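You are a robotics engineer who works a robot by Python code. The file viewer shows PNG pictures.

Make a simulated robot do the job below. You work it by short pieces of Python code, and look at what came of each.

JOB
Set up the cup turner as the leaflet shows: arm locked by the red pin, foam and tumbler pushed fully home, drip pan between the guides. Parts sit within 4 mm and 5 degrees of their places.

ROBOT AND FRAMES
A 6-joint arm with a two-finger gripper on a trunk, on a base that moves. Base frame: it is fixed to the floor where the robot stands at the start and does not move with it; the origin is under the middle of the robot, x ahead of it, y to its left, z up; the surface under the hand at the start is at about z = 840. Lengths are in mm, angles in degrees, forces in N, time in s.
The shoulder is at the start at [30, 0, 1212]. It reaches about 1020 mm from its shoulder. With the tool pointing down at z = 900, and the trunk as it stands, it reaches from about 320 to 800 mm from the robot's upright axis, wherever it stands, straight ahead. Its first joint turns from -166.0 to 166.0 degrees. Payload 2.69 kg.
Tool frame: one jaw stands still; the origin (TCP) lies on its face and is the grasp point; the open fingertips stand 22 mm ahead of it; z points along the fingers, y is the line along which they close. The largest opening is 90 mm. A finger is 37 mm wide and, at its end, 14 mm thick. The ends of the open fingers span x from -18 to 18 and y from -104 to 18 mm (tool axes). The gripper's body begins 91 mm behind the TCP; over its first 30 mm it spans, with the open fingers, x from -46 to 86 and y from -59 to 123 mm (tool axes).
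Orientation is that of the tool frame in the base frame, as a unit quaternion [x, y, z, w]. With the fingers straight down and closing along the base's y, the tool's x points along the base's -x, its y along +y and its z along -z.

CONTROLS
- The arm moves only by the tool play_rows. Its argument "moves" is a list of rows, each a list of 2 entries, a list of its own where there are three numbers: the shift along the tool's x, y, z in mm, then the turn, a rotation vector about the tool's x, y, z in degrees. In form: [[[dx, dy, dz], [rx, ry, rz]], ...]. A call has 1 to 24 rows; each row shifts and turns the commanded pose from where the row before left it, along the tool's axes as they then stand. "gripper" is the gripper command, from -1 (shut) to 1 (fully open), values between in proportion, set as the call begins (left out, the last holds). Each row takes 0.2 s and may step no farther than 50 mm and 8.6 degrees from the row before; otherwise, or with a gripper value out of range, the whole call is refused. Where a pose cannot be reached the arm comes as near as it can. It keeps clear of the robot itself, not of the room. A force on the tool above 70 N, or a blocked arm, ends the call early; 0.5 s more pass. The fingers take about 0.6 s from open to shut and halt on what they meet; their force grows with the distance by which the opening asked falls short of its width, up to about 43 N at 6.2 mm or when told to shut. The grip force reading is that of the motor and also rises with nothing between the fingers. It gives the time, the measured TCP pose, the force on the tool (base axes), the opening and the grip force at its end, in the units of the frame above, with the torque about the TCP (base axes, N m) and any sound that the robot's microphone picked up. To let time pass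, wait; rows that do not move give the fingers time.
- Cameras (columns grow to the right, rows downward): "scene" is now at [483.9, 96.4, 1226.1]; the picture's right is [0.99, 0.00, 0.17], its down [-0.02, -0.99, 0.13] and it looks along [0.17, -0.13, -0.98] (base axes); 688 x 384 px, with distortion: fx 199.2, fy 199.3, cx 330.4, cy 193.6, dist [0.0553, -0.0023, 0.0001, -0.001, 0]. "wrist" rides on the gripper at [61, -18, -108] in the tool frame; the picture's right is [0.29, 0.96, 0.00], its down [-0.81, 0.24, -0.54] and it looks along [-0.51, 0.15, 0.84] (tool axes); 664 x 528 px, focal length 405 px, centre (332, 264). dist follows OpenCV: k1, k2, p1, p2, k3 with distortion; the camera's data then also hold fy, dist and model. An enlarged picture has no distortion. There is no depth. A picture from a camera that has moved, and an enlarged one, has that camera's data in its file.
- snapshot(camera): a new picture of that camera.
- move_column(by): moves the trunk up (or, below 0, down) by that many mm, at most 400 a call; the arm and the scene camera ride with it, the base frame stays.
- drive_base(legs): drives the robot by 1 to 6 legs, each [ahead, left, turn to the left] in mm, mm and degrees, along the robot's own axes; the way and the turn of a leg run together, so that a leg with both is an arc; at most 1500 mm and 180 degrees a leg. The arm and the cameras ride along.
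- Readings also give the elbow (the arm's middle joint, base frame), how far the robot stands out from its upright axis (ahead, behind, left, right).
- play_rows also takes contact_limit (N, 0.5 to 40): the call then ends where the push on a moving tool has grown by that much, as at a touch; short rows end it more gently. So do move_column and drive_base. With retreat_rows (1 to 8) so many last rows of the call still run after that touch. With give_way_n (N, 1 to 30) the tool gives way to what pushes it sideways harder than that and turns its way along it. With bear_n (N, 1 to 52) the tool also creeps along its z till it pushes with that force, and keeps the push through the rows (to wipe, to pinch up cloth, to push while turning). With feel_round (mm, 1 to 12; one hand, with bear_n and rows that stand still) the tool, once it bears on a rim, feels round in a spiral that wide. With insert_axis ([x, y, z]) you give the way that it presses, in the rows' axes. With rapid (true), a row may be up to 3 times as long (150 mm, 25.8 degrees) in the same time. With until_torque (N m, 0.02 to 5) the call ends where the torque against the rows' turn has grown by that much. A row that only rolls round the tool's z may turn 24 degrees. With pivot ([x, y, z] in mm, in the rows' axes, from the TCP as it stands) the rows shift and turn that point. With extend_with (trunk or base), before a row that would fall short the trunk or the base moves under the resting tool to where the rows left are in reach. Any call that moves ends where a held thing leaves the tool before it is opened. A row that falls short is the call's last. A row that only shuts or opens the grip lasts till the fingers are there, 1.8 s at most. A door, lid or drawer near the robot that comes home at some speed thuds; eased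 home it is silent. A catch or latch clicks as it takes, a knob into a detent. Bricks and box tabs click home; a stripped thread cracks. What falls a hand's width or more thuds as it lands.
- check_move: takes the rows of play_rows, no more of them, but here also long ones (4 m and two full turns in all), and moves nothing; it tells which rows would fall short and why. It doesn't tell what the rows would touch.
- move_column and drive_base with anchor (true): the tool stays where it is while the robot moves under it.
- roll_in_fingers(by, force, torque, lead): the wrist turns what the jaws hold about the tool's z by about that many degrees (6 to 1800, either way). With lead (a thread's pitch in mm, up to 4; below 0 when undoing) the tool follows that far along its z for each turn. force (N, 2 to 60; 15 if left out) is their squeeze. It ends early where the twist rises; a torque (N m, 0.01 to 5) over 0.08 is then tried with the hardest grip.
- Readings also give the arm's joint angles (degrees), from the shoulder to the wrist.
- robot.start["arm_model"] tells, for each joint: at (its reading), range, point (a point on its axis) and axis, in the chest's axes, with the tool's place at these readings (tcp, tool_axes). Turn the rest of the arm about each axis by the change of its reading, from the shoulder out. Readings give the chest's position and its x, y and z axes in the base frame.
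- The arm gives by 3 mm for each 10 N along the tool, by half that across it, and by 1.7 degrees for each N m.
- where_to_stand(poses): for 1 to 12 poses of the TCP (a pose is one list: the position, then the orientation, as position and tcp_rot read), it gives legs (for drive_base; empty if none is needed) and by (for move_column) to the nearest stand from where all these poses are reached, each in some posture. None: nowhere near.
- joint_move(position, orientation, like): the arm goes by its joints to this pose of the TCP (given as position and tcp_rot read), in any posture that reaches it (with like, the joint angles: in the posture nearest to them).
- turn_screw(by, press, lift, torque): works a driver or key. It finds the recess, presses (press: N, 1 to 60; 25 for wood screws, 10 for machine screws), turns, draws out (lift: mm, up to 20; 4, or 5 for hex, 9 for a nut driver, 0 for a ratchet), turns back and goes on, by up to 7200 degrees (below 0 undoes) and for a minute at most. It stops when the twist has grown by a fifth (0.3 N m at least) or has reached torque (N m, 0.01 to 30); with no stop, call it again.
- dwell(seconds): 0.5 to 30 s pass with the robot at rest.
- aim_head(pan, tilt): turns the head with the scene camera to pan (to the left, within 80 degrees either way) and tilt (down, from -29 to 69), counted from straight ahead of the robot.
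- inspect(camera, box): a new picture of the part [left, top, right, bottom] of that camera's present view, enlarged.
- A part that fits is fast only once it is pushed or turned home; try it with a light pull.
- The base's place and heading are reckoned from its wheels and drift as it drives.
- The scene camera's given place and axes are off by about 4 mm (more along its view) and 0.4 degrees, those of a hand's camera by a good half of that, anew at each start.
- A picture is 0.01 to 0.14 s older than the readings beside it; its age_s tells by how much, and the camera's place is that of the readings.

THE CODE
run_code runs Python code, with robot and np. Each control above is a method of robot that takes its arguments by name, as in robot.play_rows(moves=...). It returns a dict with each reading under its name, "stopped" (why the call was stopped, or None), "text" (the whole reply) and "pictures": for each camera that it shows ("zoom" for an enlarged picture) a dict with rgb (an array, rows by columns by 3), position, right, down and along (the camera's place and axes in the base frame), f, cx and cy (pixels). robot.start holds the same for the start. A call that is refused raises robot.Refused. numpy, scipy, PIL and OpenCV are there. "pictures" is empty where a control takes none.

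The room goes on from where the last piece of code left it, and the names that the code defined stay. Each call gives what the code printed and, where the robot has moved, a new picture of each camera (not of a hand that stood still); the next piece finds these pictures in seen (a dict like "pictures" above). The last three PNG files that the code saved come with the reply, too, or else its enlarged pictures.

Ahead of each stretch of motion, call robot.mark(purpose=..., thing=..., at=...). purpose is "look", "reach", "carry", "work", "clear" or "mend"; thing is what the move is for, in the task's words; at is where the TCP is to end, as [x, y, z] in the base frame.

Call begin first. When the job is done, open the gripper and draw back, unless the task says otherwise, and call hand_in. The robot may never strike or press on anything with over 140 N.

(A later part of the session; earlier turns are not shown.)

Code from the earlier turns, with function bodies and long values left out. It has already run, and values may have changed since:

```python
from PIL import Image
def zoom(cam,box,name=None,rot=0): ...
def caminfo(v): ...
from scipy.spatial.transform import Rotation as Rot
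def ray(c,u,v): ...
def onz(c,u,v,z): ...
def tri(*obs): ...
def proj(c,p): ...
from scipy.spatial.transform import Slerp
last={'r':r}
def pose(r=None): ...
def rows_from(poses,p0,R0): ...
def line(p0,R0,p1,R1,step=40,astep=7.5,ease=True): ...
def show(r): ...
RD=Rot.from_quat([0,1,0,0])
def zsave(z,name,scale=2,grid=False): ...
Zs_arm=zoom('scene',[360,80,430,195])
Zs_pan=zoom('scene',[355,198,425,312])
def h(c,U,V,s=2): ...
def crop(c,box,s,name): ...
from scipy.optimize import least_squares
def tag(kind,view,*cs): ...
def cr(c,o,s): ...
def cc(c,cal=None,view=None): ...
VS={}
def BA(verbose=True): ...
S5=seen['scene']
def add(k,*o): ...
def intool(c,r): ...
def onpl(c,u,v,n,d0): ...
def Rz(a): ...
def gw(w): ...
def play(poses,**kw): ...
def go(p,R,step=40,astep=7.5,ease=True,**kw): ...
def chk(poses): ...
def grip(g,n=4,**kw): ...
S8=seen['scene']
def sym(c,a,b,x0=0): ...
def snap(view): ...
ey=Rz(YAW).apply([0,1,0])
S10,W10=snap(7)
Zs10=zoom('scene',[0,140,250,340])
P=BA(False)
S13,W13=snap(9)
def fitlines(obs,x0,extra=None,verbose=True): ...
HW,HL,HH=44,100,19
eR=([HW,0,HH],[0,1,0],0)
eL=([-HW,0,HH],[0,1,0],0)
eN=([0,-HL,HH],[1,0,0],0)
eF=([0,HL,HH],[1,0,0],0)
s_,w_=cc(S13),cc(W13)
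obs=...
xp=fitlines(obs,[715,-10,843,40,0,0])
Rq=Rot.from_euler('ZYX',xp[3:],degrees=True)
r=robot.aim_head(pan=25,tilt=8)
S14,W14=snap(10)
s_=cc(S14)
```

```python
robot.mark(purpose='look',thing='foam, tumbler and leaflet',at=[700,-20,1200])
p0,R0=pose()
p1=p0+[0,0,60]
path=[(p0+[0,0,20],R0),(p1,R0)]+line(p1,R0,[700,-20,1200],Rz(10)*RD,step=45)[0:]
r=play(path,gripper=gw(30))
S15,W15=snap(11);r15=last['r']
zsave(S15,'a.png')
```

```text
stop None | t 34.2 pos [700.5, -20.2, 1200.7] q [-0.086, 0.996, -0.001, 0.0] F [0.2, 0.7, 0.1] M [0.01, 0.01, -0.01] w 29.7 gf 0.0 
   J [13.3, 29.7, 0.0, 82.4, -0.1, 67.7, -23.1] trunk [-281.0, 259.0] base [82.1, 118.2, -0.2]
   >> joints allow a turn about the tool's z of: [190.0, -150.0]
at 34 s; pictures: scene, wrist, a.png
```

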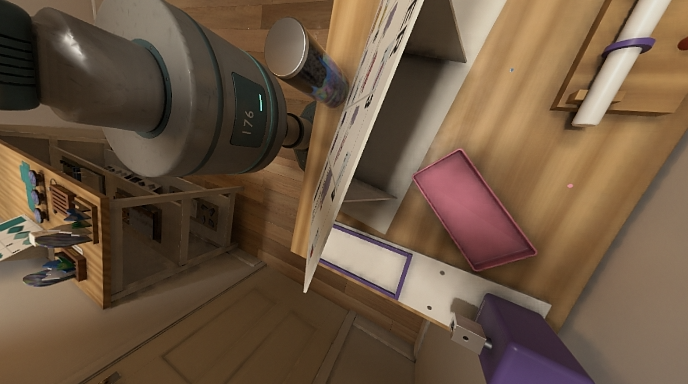

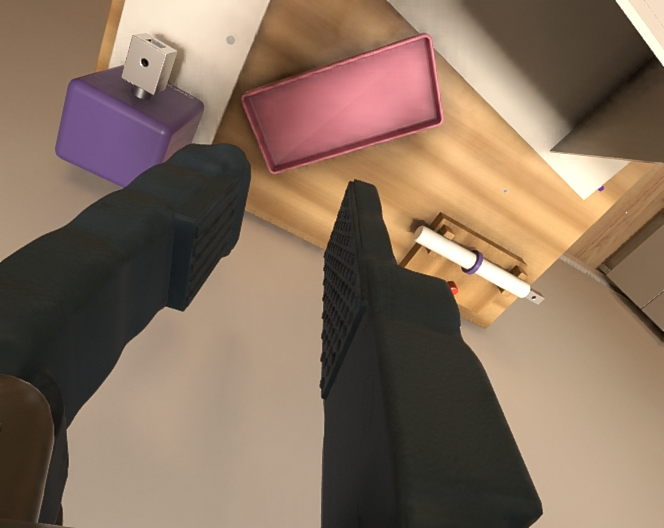

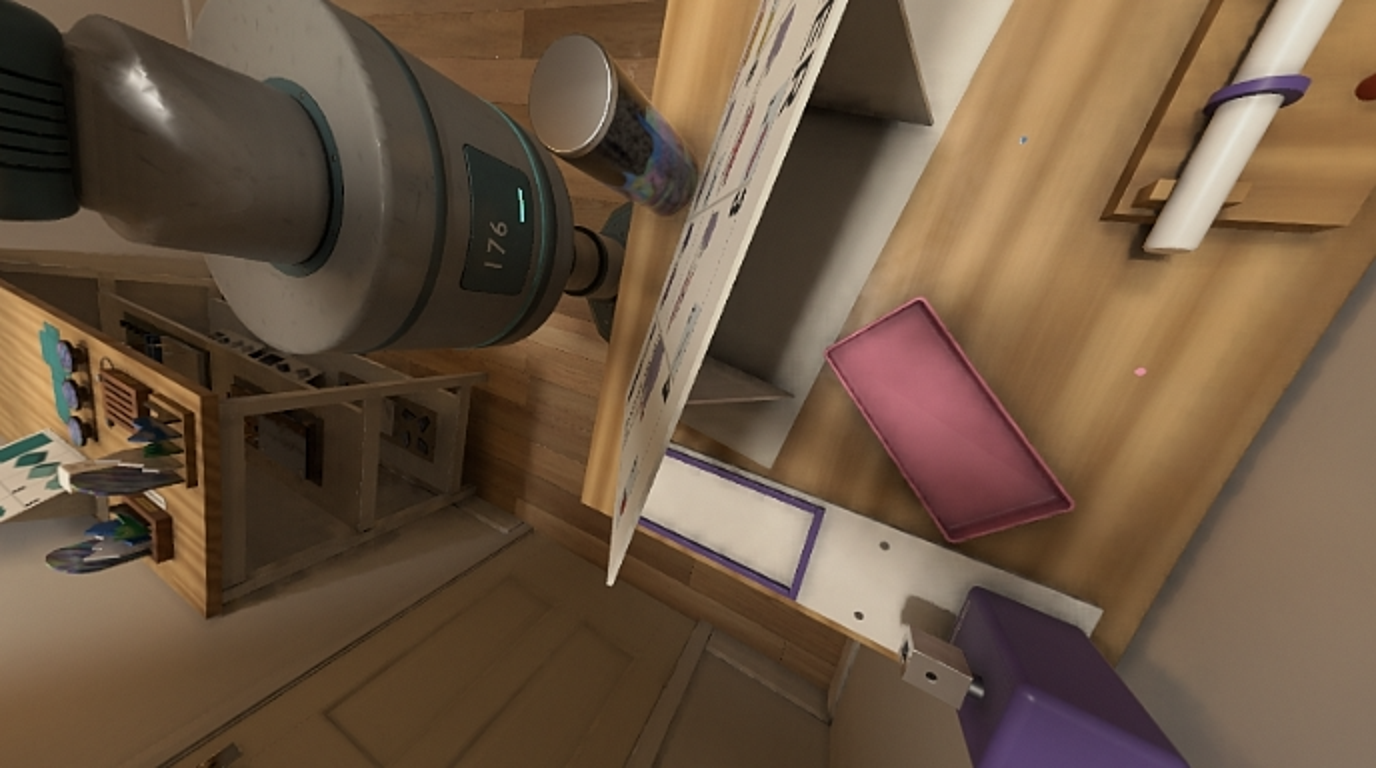

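```python
robot.mark(purpose='look',thing='foam',at=[280,-330,1200])
p0,R0=pose()
path=line(p0,R0,[280,-330,1200],Rz(0)*RD,step=48)
chk([path[-1]])
r=play(path)
r=robot.aim_head(pan=0,tilt=-15);last['r']=r
S16,W16=snap(12);r16=last['r']
zsave(S16,'a.png')
```

```text
every row is in reach
stop None | t 37.0 pos [275.1, -328.9, 1200.4] q [-0.002, 1.0, 0.002, 0.002] F [0.2, 0.7, -0.8] M [0.02, -0.04, -0.03] w 29.7 gf 0.0 
   J [70.3, 13.4, 0.0, 107.4, 0.4, 59.2, -70.9] trunk [-281.0, 259.0] base [82.1, 118.2, -0.2]
   >> joints allow a turn about the tool's z of: [240.0, -100.0]
at 38 s; pictures: scene, wrist, a.png
```

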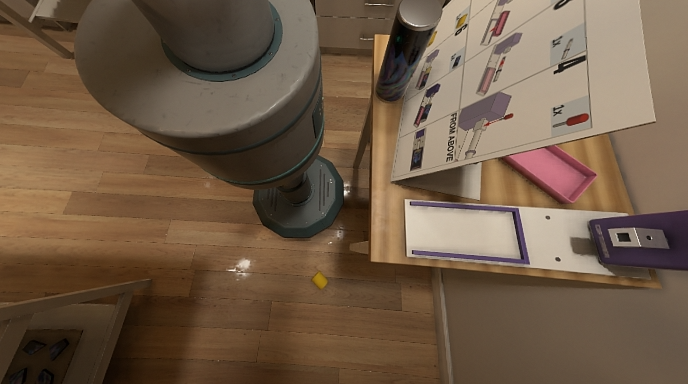

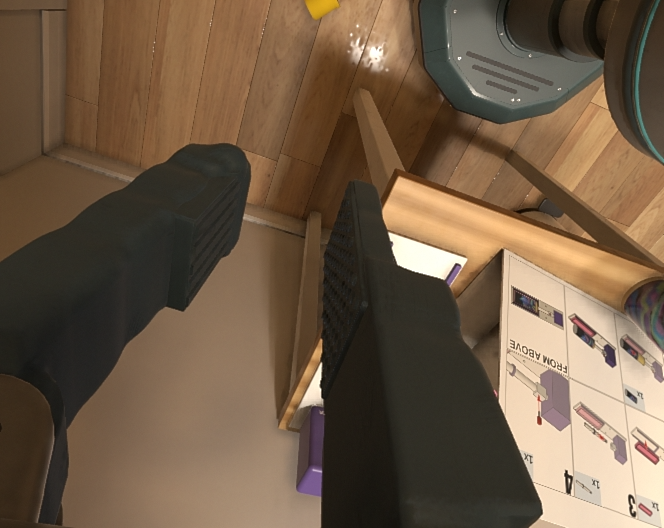

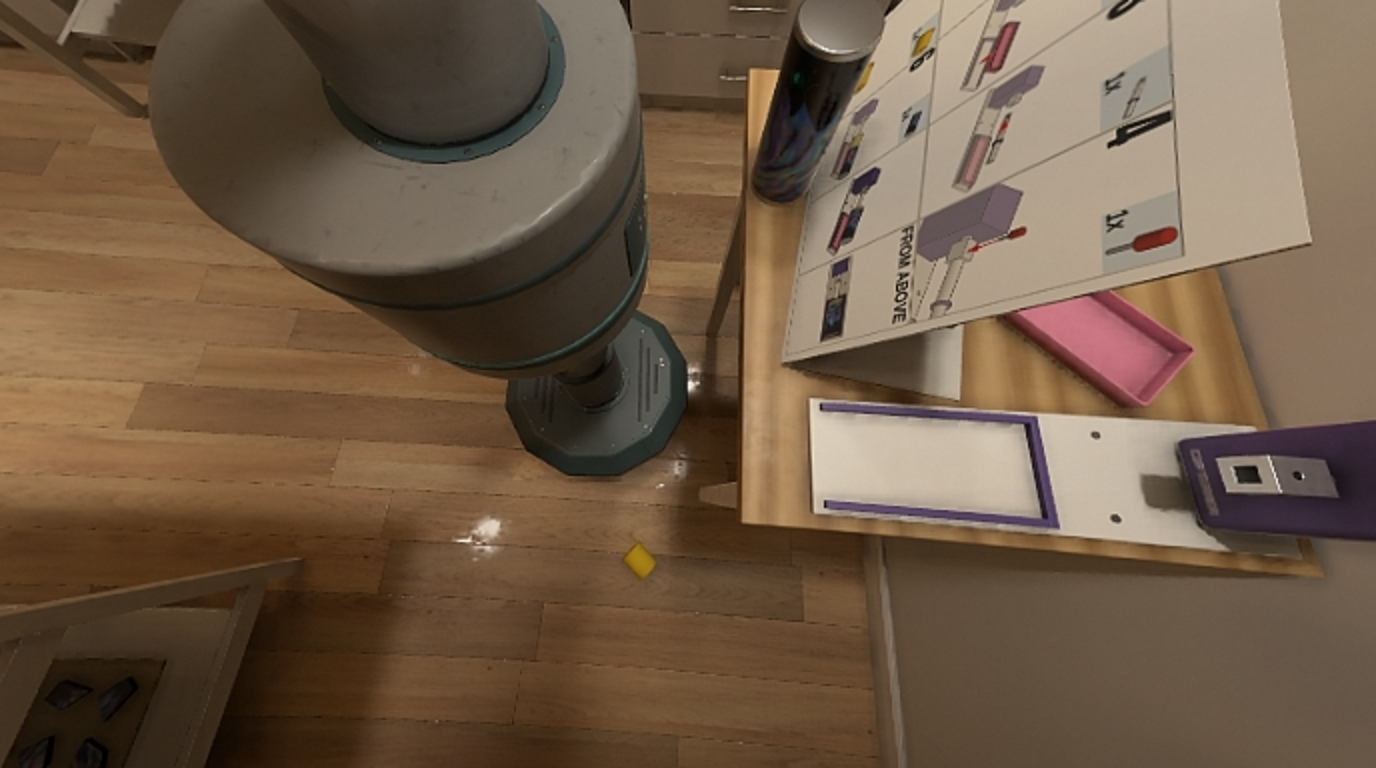

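```python
Zs16=zoom('scene',[290,255,350,305]);tag('s',12,Zs16);zsave(Zs16,'a.png')
Zw16=zoom('wrist',[270,0,380,90]);tag('w',12,Zw16);zsave(Zw16,'b.png')
Zs16s=zoom('scene',[580,205,688,275]);tag('s',12,Zs16s);zsave(Zs16s,'c.png')
print(onz(cc(S16),320,280.5,34))
for z in (160,120,100,90,80,70,60,50,40):
    try:
        q=robot.where_to_stand(poses=[[205,-400,z]+list((Rz(-80)*RD).as_quat())]);print(z,q['text'])
    except Exception as e: print(z,e)
```

```text
7.86 times; it has an f, cx and cy of its own (382, 688, 3)
5.87 times; it has an f, cx and cy of its own (528, 664, 3)
5.83 times; it has an f, cx and cy of its own (382, 688, 3)
[ 212.75 -374.03   34.  ]
160 legs: None
by: None
120 legs: None
by: None
100 legs: None
by: None
90 legs: None
by: None
80 legs: None
by: None
70 legs: None
by: None
60 legs: None
by: None
50 legs: None
by: None
40 legs: None
by: None
at 38 s; pictures: scene, wrist, a.png, b.png, c.png
```

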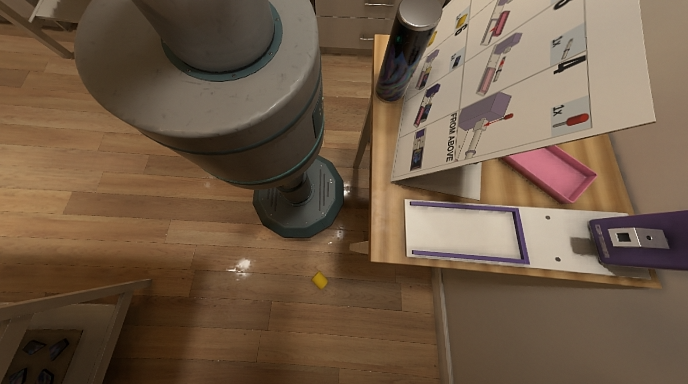

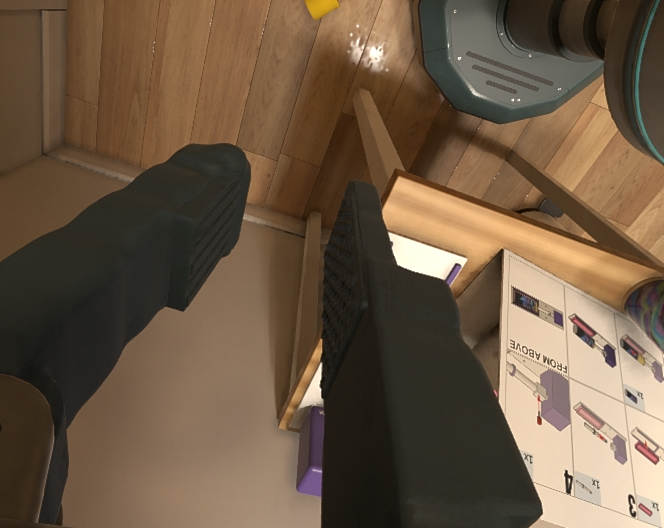

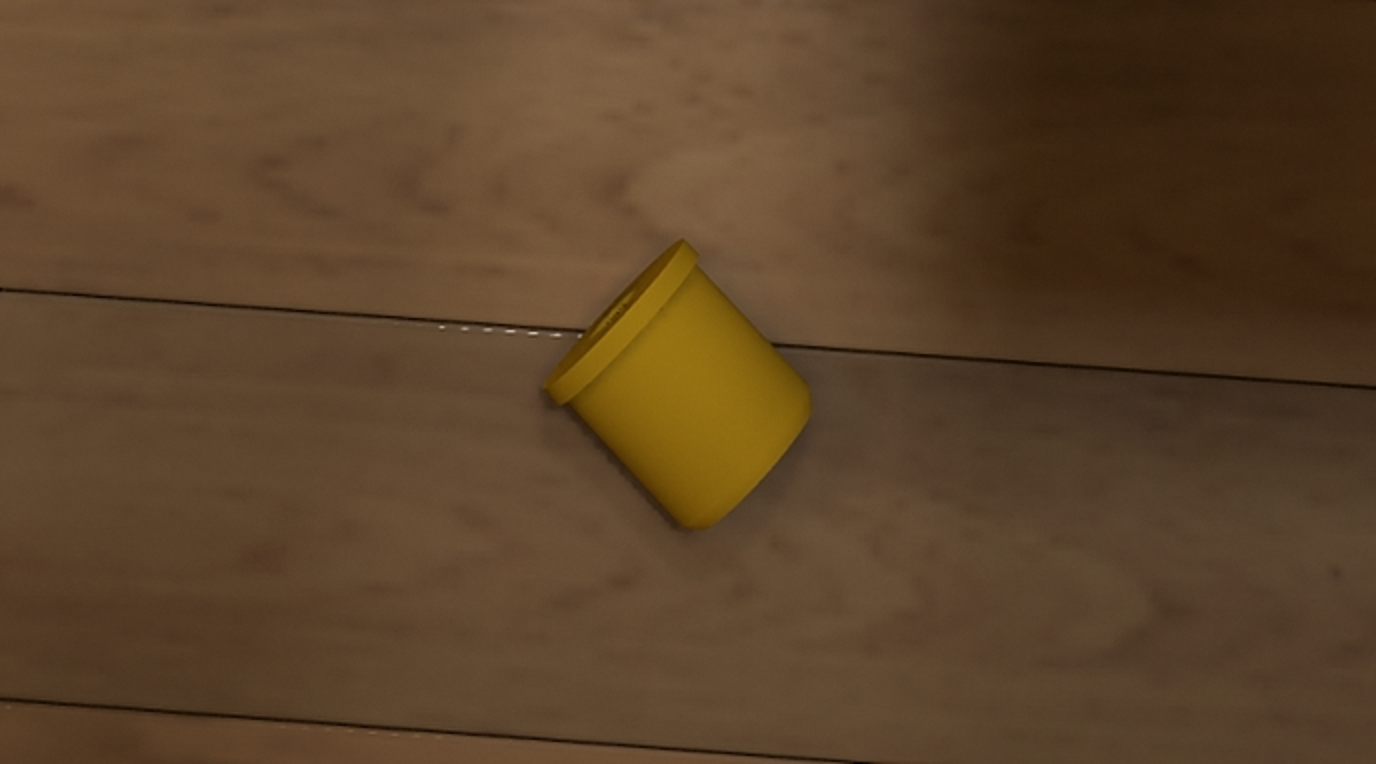

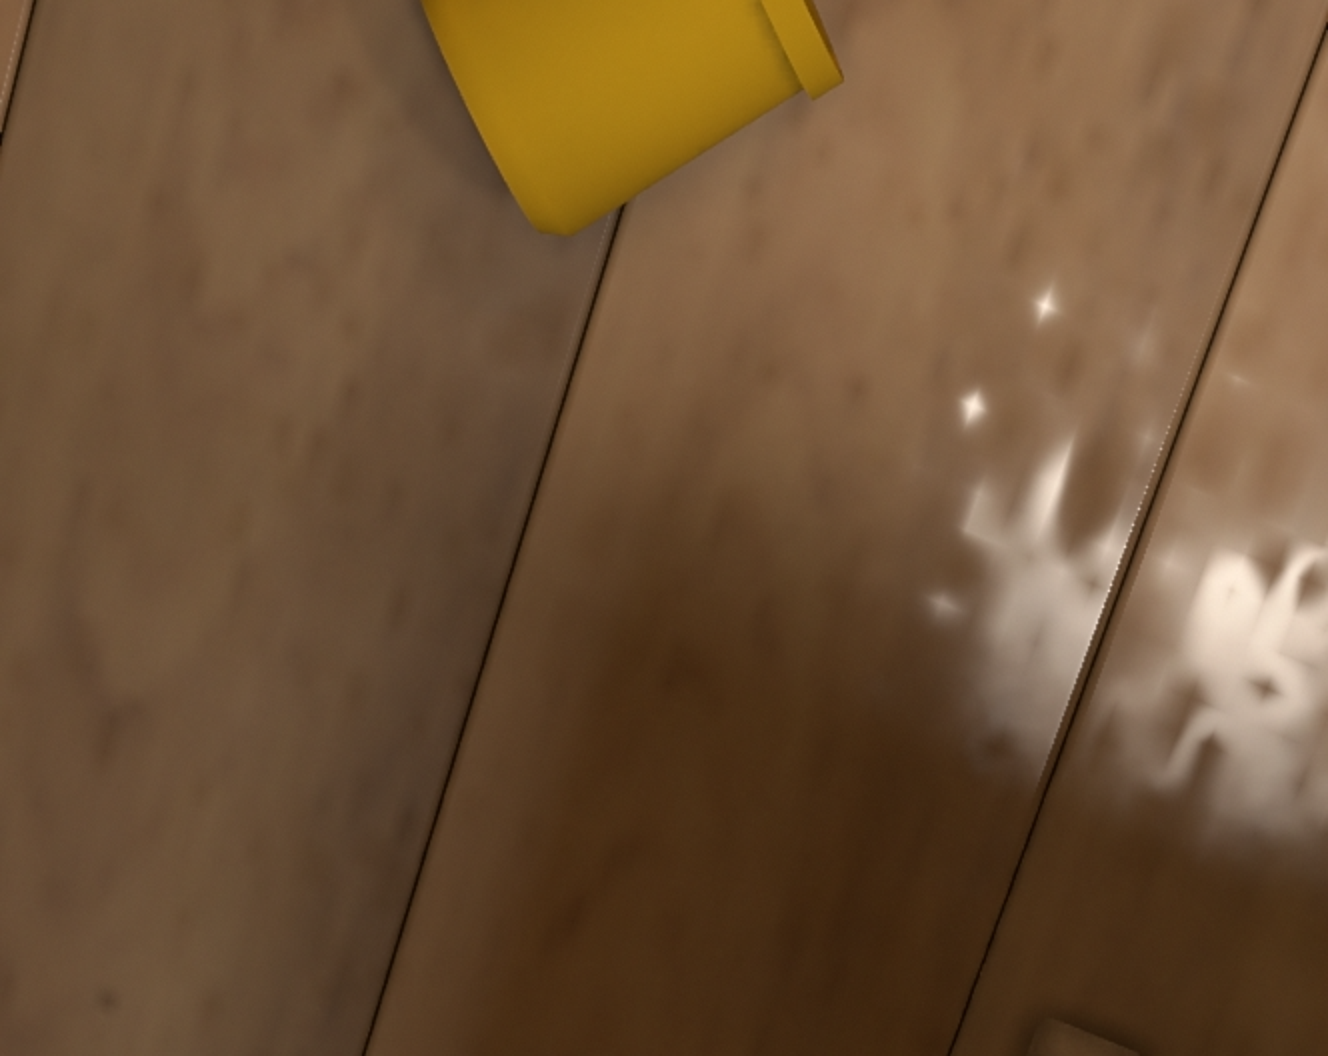

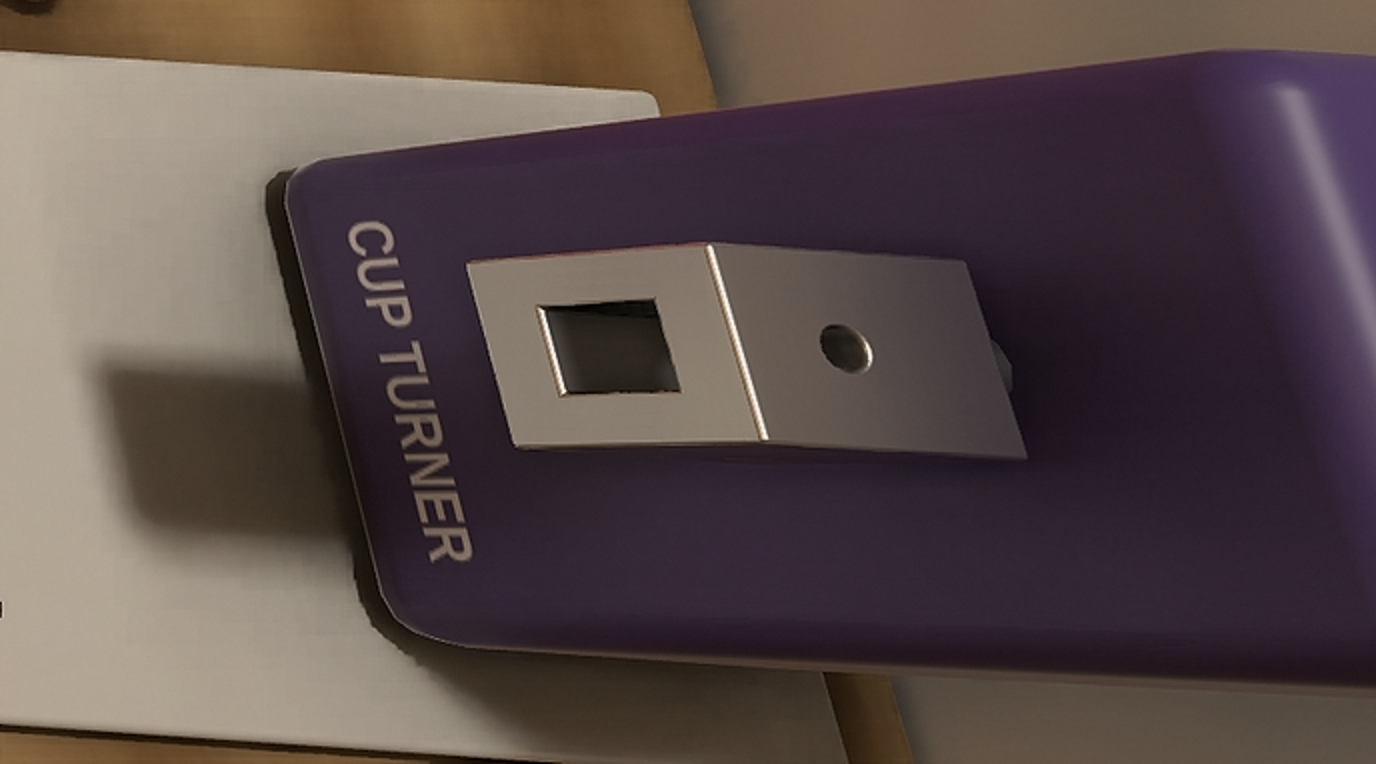

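```python
for z in (400,300,250,220,200,180):
    q=robot.where_to_stand(poses=[[205,-400,z]+list((Rz(-80)*RD).as_quat())]);print(z,q['text'].replace('\n',' '))
sh=np.array(last['r']['chest position'])+[27.2,0,0.7];print(sh)
az=-70;d=Rz(az).apply([1,0,0])
for rad,z in [(340,500),(340,440),(340,400),(340,380),(340,360),(340,330),(380,400),(300,400)]:
    t=sh+d*rad;print(rad,z,z-281)
    t1=sh+d*480
    chk([([t1[0],t1[1],1000],Rz(az)*RD),([t1[0],t1[1],600],Rz(az)*RD),([t[0],t[1],z],Rz(az)*RD)])
```

```text
400 legs: [[0.0, -75.0, 0.0]] by: -200.0
300 legs: [[0.0, -150.0, 0.0]] by: -200.0
250 legs: [[-75.0, -225.0, 0.0]] by: -200.0
220 legs: [[-75.0, -225.0, 0.0]] by: -200.0
200 legs: [[-75.0, -225.0, 0.0]] by: -200.0
180 legs: [[-75.0, -225.0, 0.0]] by: -200.0
[ 112.6  117.7 1212.1]
340 500 219
every row is in reach
340 440 159
every row is in reach
340 400 119
every row is in reach
340 380 99
every row is in reach
340 360 79
would fall short: row 3 (row 3: joint 2 at its end (1 is at the shoulder); short by 11.0 mm and 0.0 degrees; the last pose is in reach with the trunk moved by -50.0 mm; with extend_with the robot looks for a place from which the rows are in reach)
340 330 49
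would fall short: row 3 (row 3: joint 2 at its end (1 is at the shoulder); short by 45.0 mm and 0.0 degrees; the last pose is in reach with the trunk moved by -50.0 mm; with extend_with the robot looks for a place from which the rows are in reach)
380 400 119
every row is in reach
300 400 119
every row is in reach
at 38 s; pictures: scene, wrist
```

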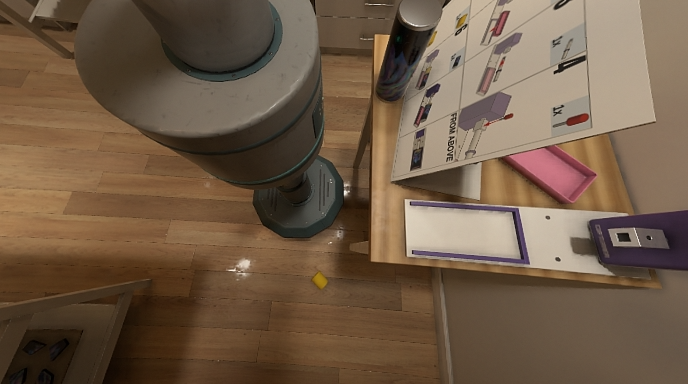

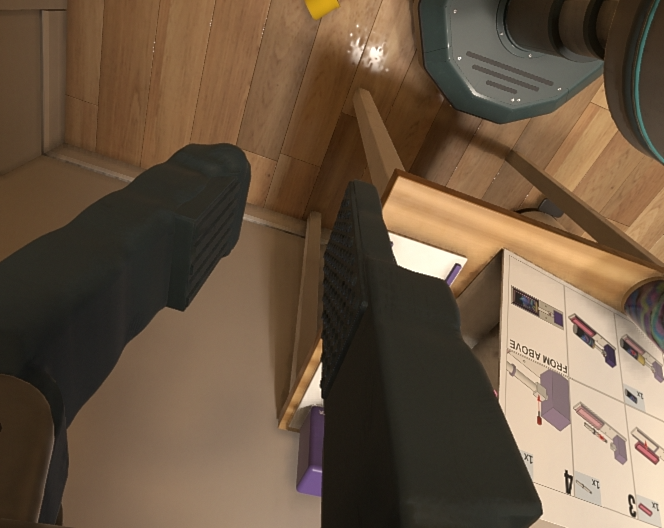

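```python
add('sTLF',h(Zs16s,710,243));add('sTRF',h(Zs16s,766,443));add('sBLF',h(Zs16s,466,263));add('sBRF',h(Zs16s,517,450));add('sTLB',h(Zs16s,965,260));add('sTRB',h(Zs16s,1027,459));add('sockhole',h(Zs16s,847,349))
add('scrL',h(S16,1096,435),h(S15,884,546),(W15,231,40.5));add('scrR',h(S16,1116,518.5),h(S15,858,615.5));add('sockhole',h(S15,931,677),(W15,145,62.5))
add('tFR',h(S16,742,523),h(S15,582,501));add('tFL',h(S16,748,69));add('plL',h(S16,809,399));add('plR',h(S16,813,513));add('gRo',h(S16,827,509));add('gEoR',h(S16,1059,528))
add('drop2',h(S15,1023,140.5),(W15,505.5,190.5))
VS[11]=[1,1,1,.15,.15,.15];VS[12]=[1.5,1.5,1,.2,.2,.2]
P=BA(False)
for k in ['scrL','scrR','gEiL','gEiR','gLi','gRo','sockhole','sTLF','sTRF','sBLF','sBRF','sTLB','sTRB','cr1b','pintop','armhole','tFR','tFL']: print(k,P[k])
print('leaf TR',tri(h(cc(S16),1311,243),h(cc(S15),609,585)))
print('leaf BR',onz(cc(S16),783/2,361/2,843))
print('tumb',tri(h(cc(S16),842,18),h(cc(S15),570,95)))
print('foot rear L',onz(cc(W15),586,199,842),'R',onz(cc(S16),960/2,398/2,842))
w_=cc(W15)
for u,v in [(243.5,96),(273,171.5),(440.5,122.5),(428.5,36.5)]: print('pan',onz(w_,u,v,857.5))
for U,V in [(683,239),(545,388),(812,410),(706,528)]: print('foam',onz(cc(Zs16),U/2,V/2,35))
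print('leg',onz(cc(S16),350,247,0),'shelf leg',onz(cc(S16),150,282,0),'base',onz(cc(S16),344,194,20),onz(cc(S16),297,238,20))
```

```text
cost 105.2043429839504 {'s': array([-1.4 ,  1.34, 10.06, -0.32, -0.29, -0.08,  0.31]), 'w': array([ 0.03, -3.28,  1.98, -0.11,  0.01, -0.  ,  0.14])} {0: array([ 0.28, -2.64, -0.35, -0.02, -0.04, -0.22]), 1: array([ 0.25, -2.75,  0.27,  0.01, -0.01, -0.15]), 2: array([0.03, 0.6 , 0.28, 0.06, 0.05, 0.04]), 3: array([-0.38, -0.05, -0.57,  0.  ,  0.01, -0.03]), 7: array([-0.46,  0.55,  0.49, -0.04,  0.04,  0.01]), 11: array([ 0.37, -0.65, -0.08,  0.01, -0.02, -0.  ]), 12: array([ 2.15, -0.57,  0.01,  0.09,  0.03, -0.16])} sd [1.07 0.84 0.78 0.09 0.07 0.05 0.16 0.9  1.07 0.81 0.08 0.08 0.07 0.16]
scrL [ 711.39 -126.65  848.2 ]
scrR [ 706.6  -206.54  847.97]
gEiL [ 647.19 -116.51  854.7 ]
gEiR [ 641.66 -209.31  854.73]
gLi [ 443.32 -104.32  855.05]
gRo [ 437.48 -204.03  855.19]
sockhole [ 743.94 -168.76  939.17]
sTLF [ 730.22 -154.37  939.17]
sTRF [ 728.53 -181.6   938.96]
sBLF [ 730.12 -154.36  911.42]
sBRF [ 728.54 -181.81  911.5 ]
sTLB [ 764.96 -156.22  939.13]
sTRB [ 763.6  -183.59  938.9 ]
cr1b [776.14 171.05 838.17]
pintop [854.29 235.78 872.95]
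armhole [810.03 328.28 883.74]
tFR [ 357.8  -219.57  836.95]
tFL [392.71 375.36 836.66]
leaf TR (array([ 553.85,  -81.96, 1102.57]), [0.2, 0.2])
leaf BR [410.93 -46.73 843.  ]
tumb (array([ 423.74,  194.17, 1013.48]), [0.2, 0.2])
foot rear L [681.2  319.05 842.  ] R [594.75 -88.18 842.  ]
pan [752.9  -96.37 857.5 ]
pan [814.56 -38.49 857.5 ]
pan [683.83 101.58 857.5 ]
pan [622.15  44.94 857.5 ]
foam [ 210.14 -320.85   35.  ]
foam [ 160.61 -372.27   35.  ]
foam [ 258.28 -379.23   35.  ]
foam [ 220.24 -419.     35.  ]
leg [ 391.14 -190.91    0.  ] shelf leg [-747.14 -373.65    0.  ] base [357.73 138.99  20.  ] [  67.4  -139.26   20.  ]
at 38 s; pictures: none, as the robot has not moved
```

```python
from scipy.interpolate import PchipInterpolator
def curve(wps,step=45,astep=7.5,round_=40):
    """smooth path from the present pose through waypoints (corners rounded)"""
    p0,R0=pose();ps=[p0]+[np.array(w[0],float) for w in wps];Rs=[R0]+[w[1] for w in wps]
    cost=[max(np.linalg.norm(ps[i+1]-ps[i])/step,np.degrees((Rs[i].inv()*Rs[i+1]).magnitude())/astep,1e-3) for i in range(len(ps)-1)]
    T=np.concatenate([[0],np.cumsum(cost)]);sl=Slerp(T,Rot.concatenate(Rs));ps=np.array(ps)
    n=max(1,int(np.ceil(T[-1])));w=np.ones(n+1);w[0]=w[-1]=.5;s=np.clip(np.cumsum(w)/w.sum()*T[-1],0,T[-1])
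    f=lambda t:np.array([np.interp(t,T,ps[:,k]) for k in range(3)])
    out=[]
    for t in s:
        hw=min(round_/step,t,T[-1]-t)
        out.append((np.mean([f(t+d) for d in np.linspace(-hw,hw,9)],0),sl(t)))
    return out
PY=43.0
n_=Rz(PY).apply([1,0,0]);Rg=Rz(PY-90)*RD
mid=np.array([751.5,33,0])
robot.mark(purpose='mend',thing='drip pan',at=[752,34,862])
r=robot.aim_head(pan=0,tilt=25);last['r']=r
path=curve([([640,-70,1185],Rz(-30)*RD),(mid+n_*5+[0,0,1080],Rg),(mid+n_*5+[0,0,900],Rg)])
chk(path[::2])
r=play(path,gripper=gw(16))
S17,W17=snap(13);r17=last['r']
zsave(S17,'a.png');zsave(W17,'b.png')
```

```text
every row is in reach
stop None | t 44.2 pos [761.0, 36.1, 902.5] q [0.4, 0.916, 0.004, -0.002] F [0.2, 0.5, 0.4] M [0.02, -0.01, -0.01] w 15.9 gf 0.0 
   J [7.5, 58.2, 0.0, 79.1, 0.6, 42.5, 39.1] trunk [-281.0, 259.0] base [82.1, 118.2, -0.2]
   >> joints allow a turn about the tool's z of: [130.0, -210.0]
at 44 s; pictures: scene, wrist, a.png, b.png
```

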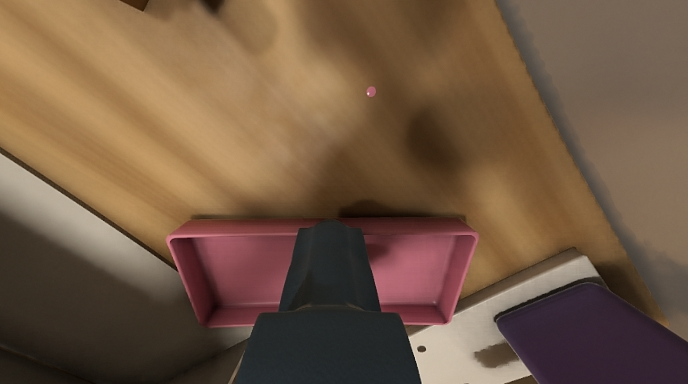

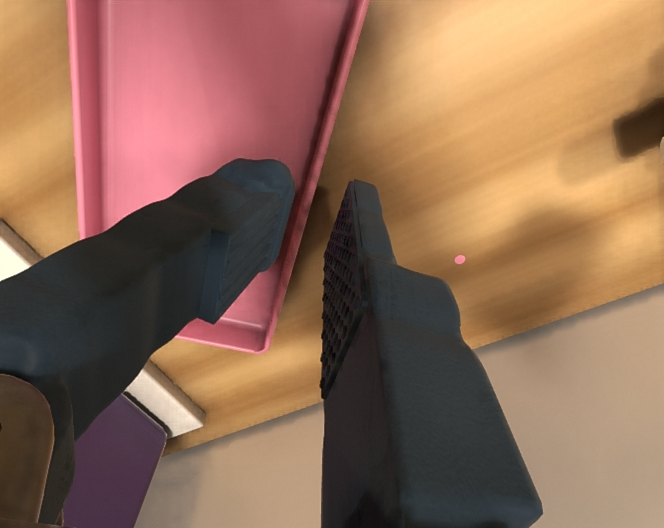

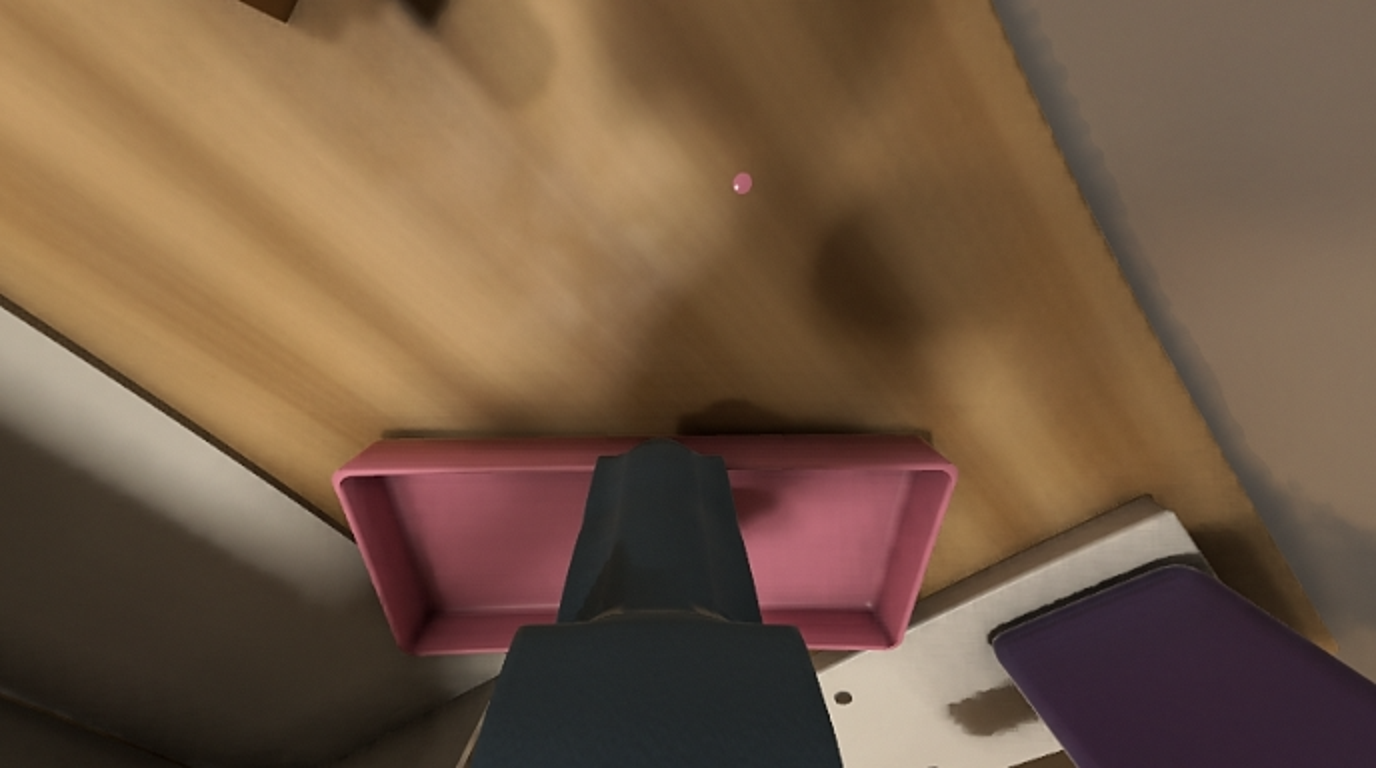

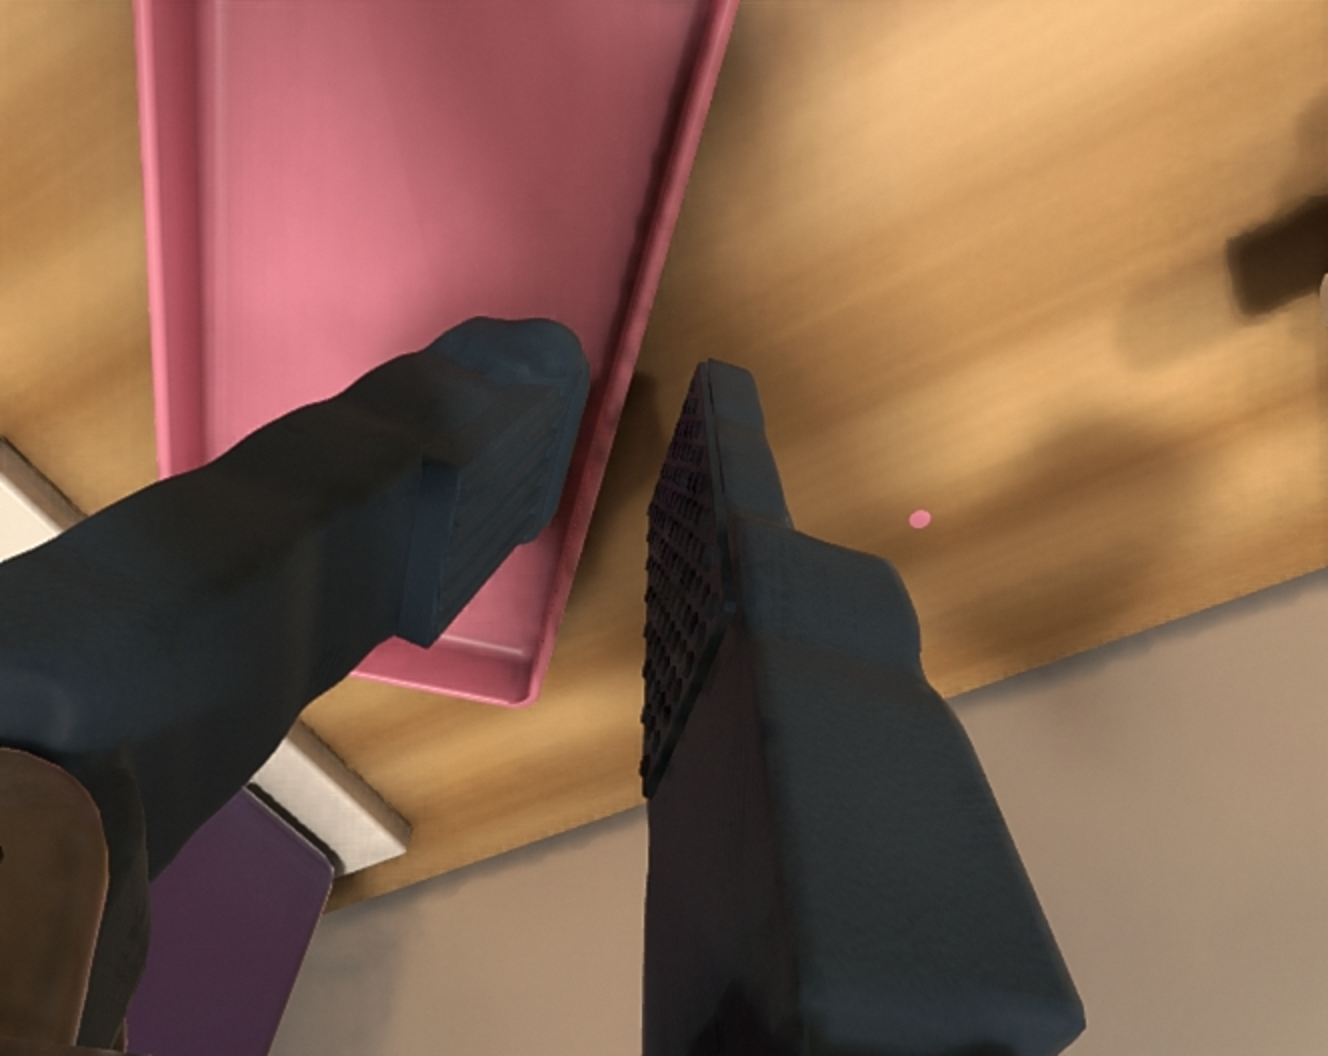

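```python
CMD={'p':pose()[0],'R':pose()[1]}
def cpose(): return CMD['p'].copy(),CMD['R']
def upd(r,pred=None,k=0.4,free=True):
    last['r']=r;pm,Rm=pose(r)
    if r['stopped'] or pred is None: CMD.update(p=pm,R=Rm);return
    p,R=pred
    if not free: CMD.update(p=np.array(p,float),R=R);return
    kp=k if np.linalg.norm(pm-p)<2.2 else 0.85
    CMD.update(p=p+kp*(pm-p),R=R*Rot.from_rotvec(k*(R.inv()*Rm).as_rotvec()))
def play(poses,free=True,**kw):
    poses=[(np.array(p,float),R) for p,R in poses]
    p0,R0=cpose();rows=rows_from(poses,p0,R0)
    for i in range(0,len(rows),24):
        r=robot.play_rows(moves=rows[i:i+24],**kw)
        if r['stopped']: break
    upd(r,poses[-1],free=free);show(r);return r
def curve(wps,step=45,astep=7.5,round_=40):
    p0,R0=cpose();ps=[p0]+[np.array(w[0],float) for w in wps];Rs=[R0]+[w[1] for w in wps]
    cost=[max(np.linalg.norm(ps[i+1]-ps[i])/(wps[i][2] if len(wps[i])>2 else step),np.degrees((Rs[i].inv()*Rs[i+1]).magnitude())/astep,1e-3) for i in range(len(ps)-1)]
    T=np.concatenate([[0],np.cumsum(cost)]);sl=Slerp(T,Rot.concatenate(Rs));ps=np.array(ps)
    n=max(1,int(np.ceil(T[-1])));w=np.ones(n+1);w[0]=w[-1]=.5;s=np.clip(np.cumsum(w)/w.sum()*T[-1],0,T[-1])
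    f=lambda t:np.array([np.interp(t,T,ps[:,k]) for k in range(3)])
    out=[]
    for t in s:
        hw=min(round_/step,t,T[-1]-t)
        out.append((np.mean([f(t+d) for d in np.linspace(-hw,hw,9)],0),sl(t)))
    return out
def chk(poses):
    p0,R0=cpose();poses=list(poses)
    if len(poses)>24: poses=[poses[int(i)] for i in np.linspace(0,len(poses)-1,24)]
    print(robot.check_move(moves=rows_from([(np.array(p,float),R) for p,R in poses],p0,R0))['text'])
s_,w_=cc(S17),cc(W17)
obs=[(h(w_,*q),*eR) for q in [(739,3),(640,350),(545,680)]]+[(h(w_,*q),*eL) for q in [(133,3),(147,240),(160,475)]]+[(h(w_,*q),*eN) for q in [(360,678),(510,706)]]
obs+=[(h(s_,*q),*eL) for q in [(430,656),(505,655),(815,650),(885,649)]]+[(h(s_,*q),*eN) for q in [(955,485),(906,635)]]+[(h(s_,*q),*eF) for q in [(335,492),(396,640)]]
xp=fitlines(obs,xp)
p,R=pose();Rq=Rot.from_euler('ZYX',xp[3:],degrees=True)
print(R.inv().apply(Rq.apply([44,0,19])+xp[:3]-p),(R*RD.inv()).as_euler('ZYX',degrees=True))
for q in [(739,3),(640,350),(545,680)]: print(R.inv().apply(onz(w_,q[0]/2,q[1]/2,857.5)-p))
```

```text
fit [719.3    4.22 839.6   43.54   1.74   0.8 ] res [-0.76 -0.71 -0.44  0.5   0.44  0.5   0.08 -0.31 -0.02  0.71  0.53 -0.13
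  0.41  1.1  -0.01 -1.34]
[ 4.95 -7.96 45.24] [-47.18   0.39   0.33]
[65.18 -7.89 45.4 ]
[ 6.42 -7.28 45.  ]
[-82.81  -6.56  44.4 ]
at 44 s; pictures: none, as the robot has not moved
```

```python
Rg=Rz(-46.6)*RD
t=p+R.apply([5,-4.5,45]);xy=lambda z:np.array([t[0],t[1],z])
r=play([(xy(887),Rg),(xy(869),Rg)]+[(xy(z),Rg) for z in np.arange(868,855.9,-0.8)],contact_limit=3.5)
```

```text
stop stopped in row 13: the force on the tool changed by as much as was asked; the commanded pose now lies on the row's line, as far along as the tool got | t 48.3 pos [754.0, 36.2, 861.5] q [0.396, 0.918, -0.002, 0.001] F [0.2, 0.6, 1.4] M [0.01, 0.01, 0.0] w 15.9 gf 0.0 
   J [7.2, 61.6, 0.0, 79.5, -0.4, 38.7, 39.6] trunk [-281.0, 259.0] base [82.1, 118.2, -0.2]
   >> joints allow a turn about the tool's z of: [130.0, -210.0]
   >> stopped in row 13: the force on the tool changed by as much as was asked; the commanded pose now lies on the row's line, as far along as the tool got
at 48 s; pictures: scene, wrist
```

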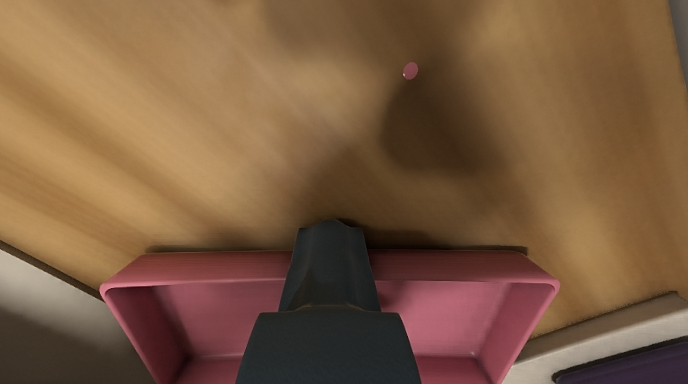

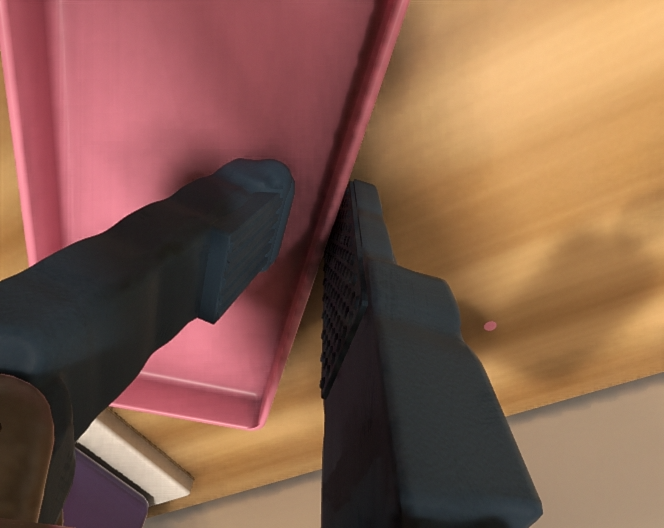

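```python
def grip(g,n=4,**kw):
    r=robot.play_rows(moves=[[[0,0,0],[0,0,0]]]*n,gripper=g,**kw);upd(r,cpose(),free=False);show(r);return r
r=grip(-1,4)
Sg,Wg=snap(14)
p0,R0=cpose()
robot.mark(purpose='carry',thing='drip pan',at=[542,-201,878])
r=play([(p0+[0,0,d],R0) for d in (1,3,6,10,12,12,12)])
S18,W18=snap(15);r18=last['r']
Image.fromarray(np.hstack([Wg['rgb'],W18['rgb']])).save('a.png')
```

```text
stop None | t 49.4 pos [753.7, 36.1, 861.5] q [0.396, 0.918, -0.001, 0.0] F [-0.1, 0.1, 1.0] M [0.06, -0.04, 0.0] w 3.2 gf 40.2 
   J [7.3, 61.6, 0.0, 79.6, -0.2, 38.6, 39.4] trunk [-281.0, 259.0] base [82.1, 118.2, -0.2]
   >> mean force: [0.56, 0.7, 0.96]
   >> joints allow a turn about the tool's z of: [130.0, -210.0]
stop None | t 50.9 pos [754.4, 37.0, 874.2] q [0.396, 0.918, -0.002, 0.001] F [-0.9, -0.2, -0.9] M [0.04, -0.05, -0.05] w 3.2 gf 39.4 
   J [7.3, 60.3, 0.0, 80.0, -0.3, 39.4, 39.5] trunk [-281.0, 259.0] base [82.1, 118.2, -0.2]
   >> mean force: [-0.1, -0.03, -1.15]
   >> joints allow a turn about the tool's z of: [130.0, -210.0]
at 51 s; pictures: scene, wrist, a.png
```

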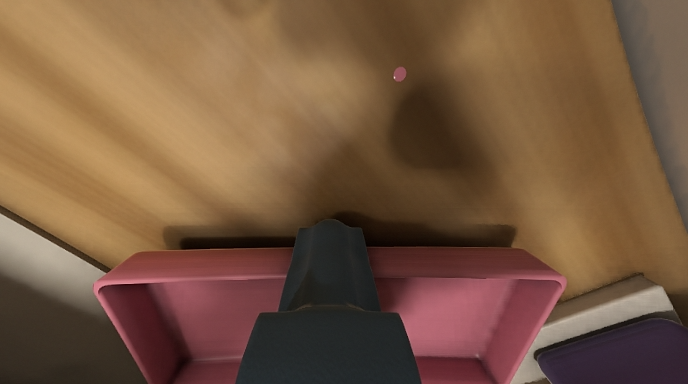

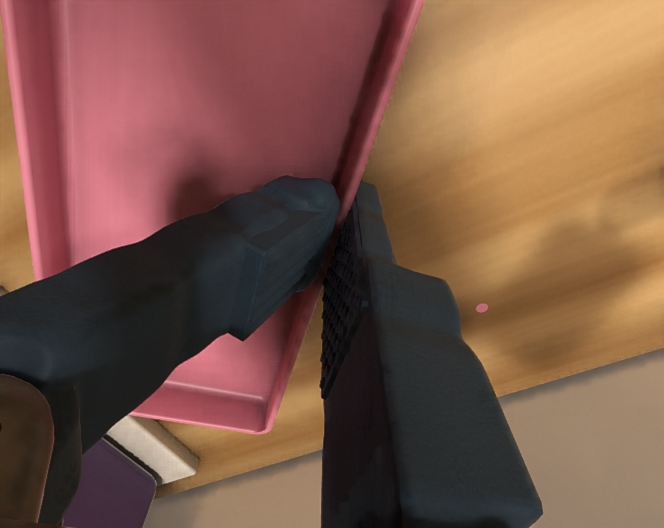

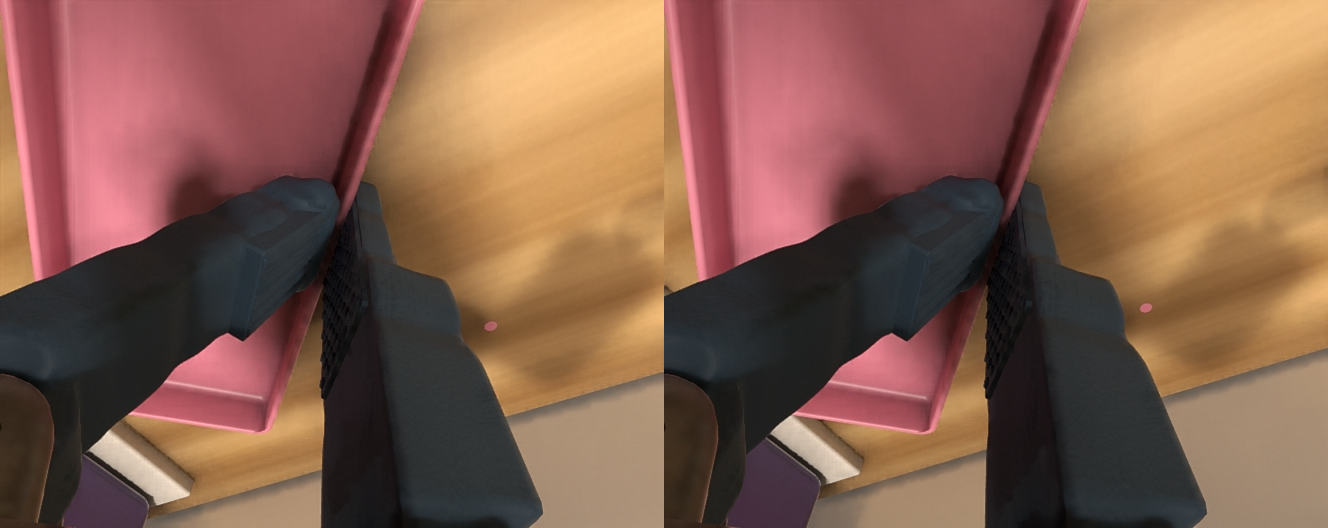

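```python
def panTCP(c,yaw,z):
    R=Rz(yaw)*RD;q=np.array([c[0],c[1],0])+R.apply([0,43.5,0]);return np.array([q[0],q[1],z]),R
p0,R0=cpose()
wps=[(p0+[0,0,40],R0,25),panTCP((705,-15),-55,1000),panTCP((690,-70),-100,1020),panTCP((675,-125),-145,1020),panTCP((640,-158),-175,1010),panTCP((560,-158),-183.3,965),panTCP((540,-157),-183.3,905)+(25,)]
path=curve(wps,step=35,astep=7,round_=30)
print(len(path));chk(path)
r=play(path)
S19,W19=snap(16);r19=last['r']
zsave(S19,'a.png');zsave(W19,'b.png')
```

```text
28
every row is in reach
stop None | t 57.6 pos [537.4, -199.1, 906.2] q [1.0, -0.029, -0.001, 0.001] F [-0.7, 0.4, -0.6] M [-0.05, 0.0, -0.03] w 3.2 gf 40.3 
   J [36.9, 46.5, 0.0, 106.6, -0.3, 26.8, 146.6] trunk [-281.0, 259.0] base [82.1, 118.2, -0.2]
   >> joints allow a turn about the tool's z of: [20.0, -320.0]
at 58 s; pictures: scene, wrist, a.png, b.png
```

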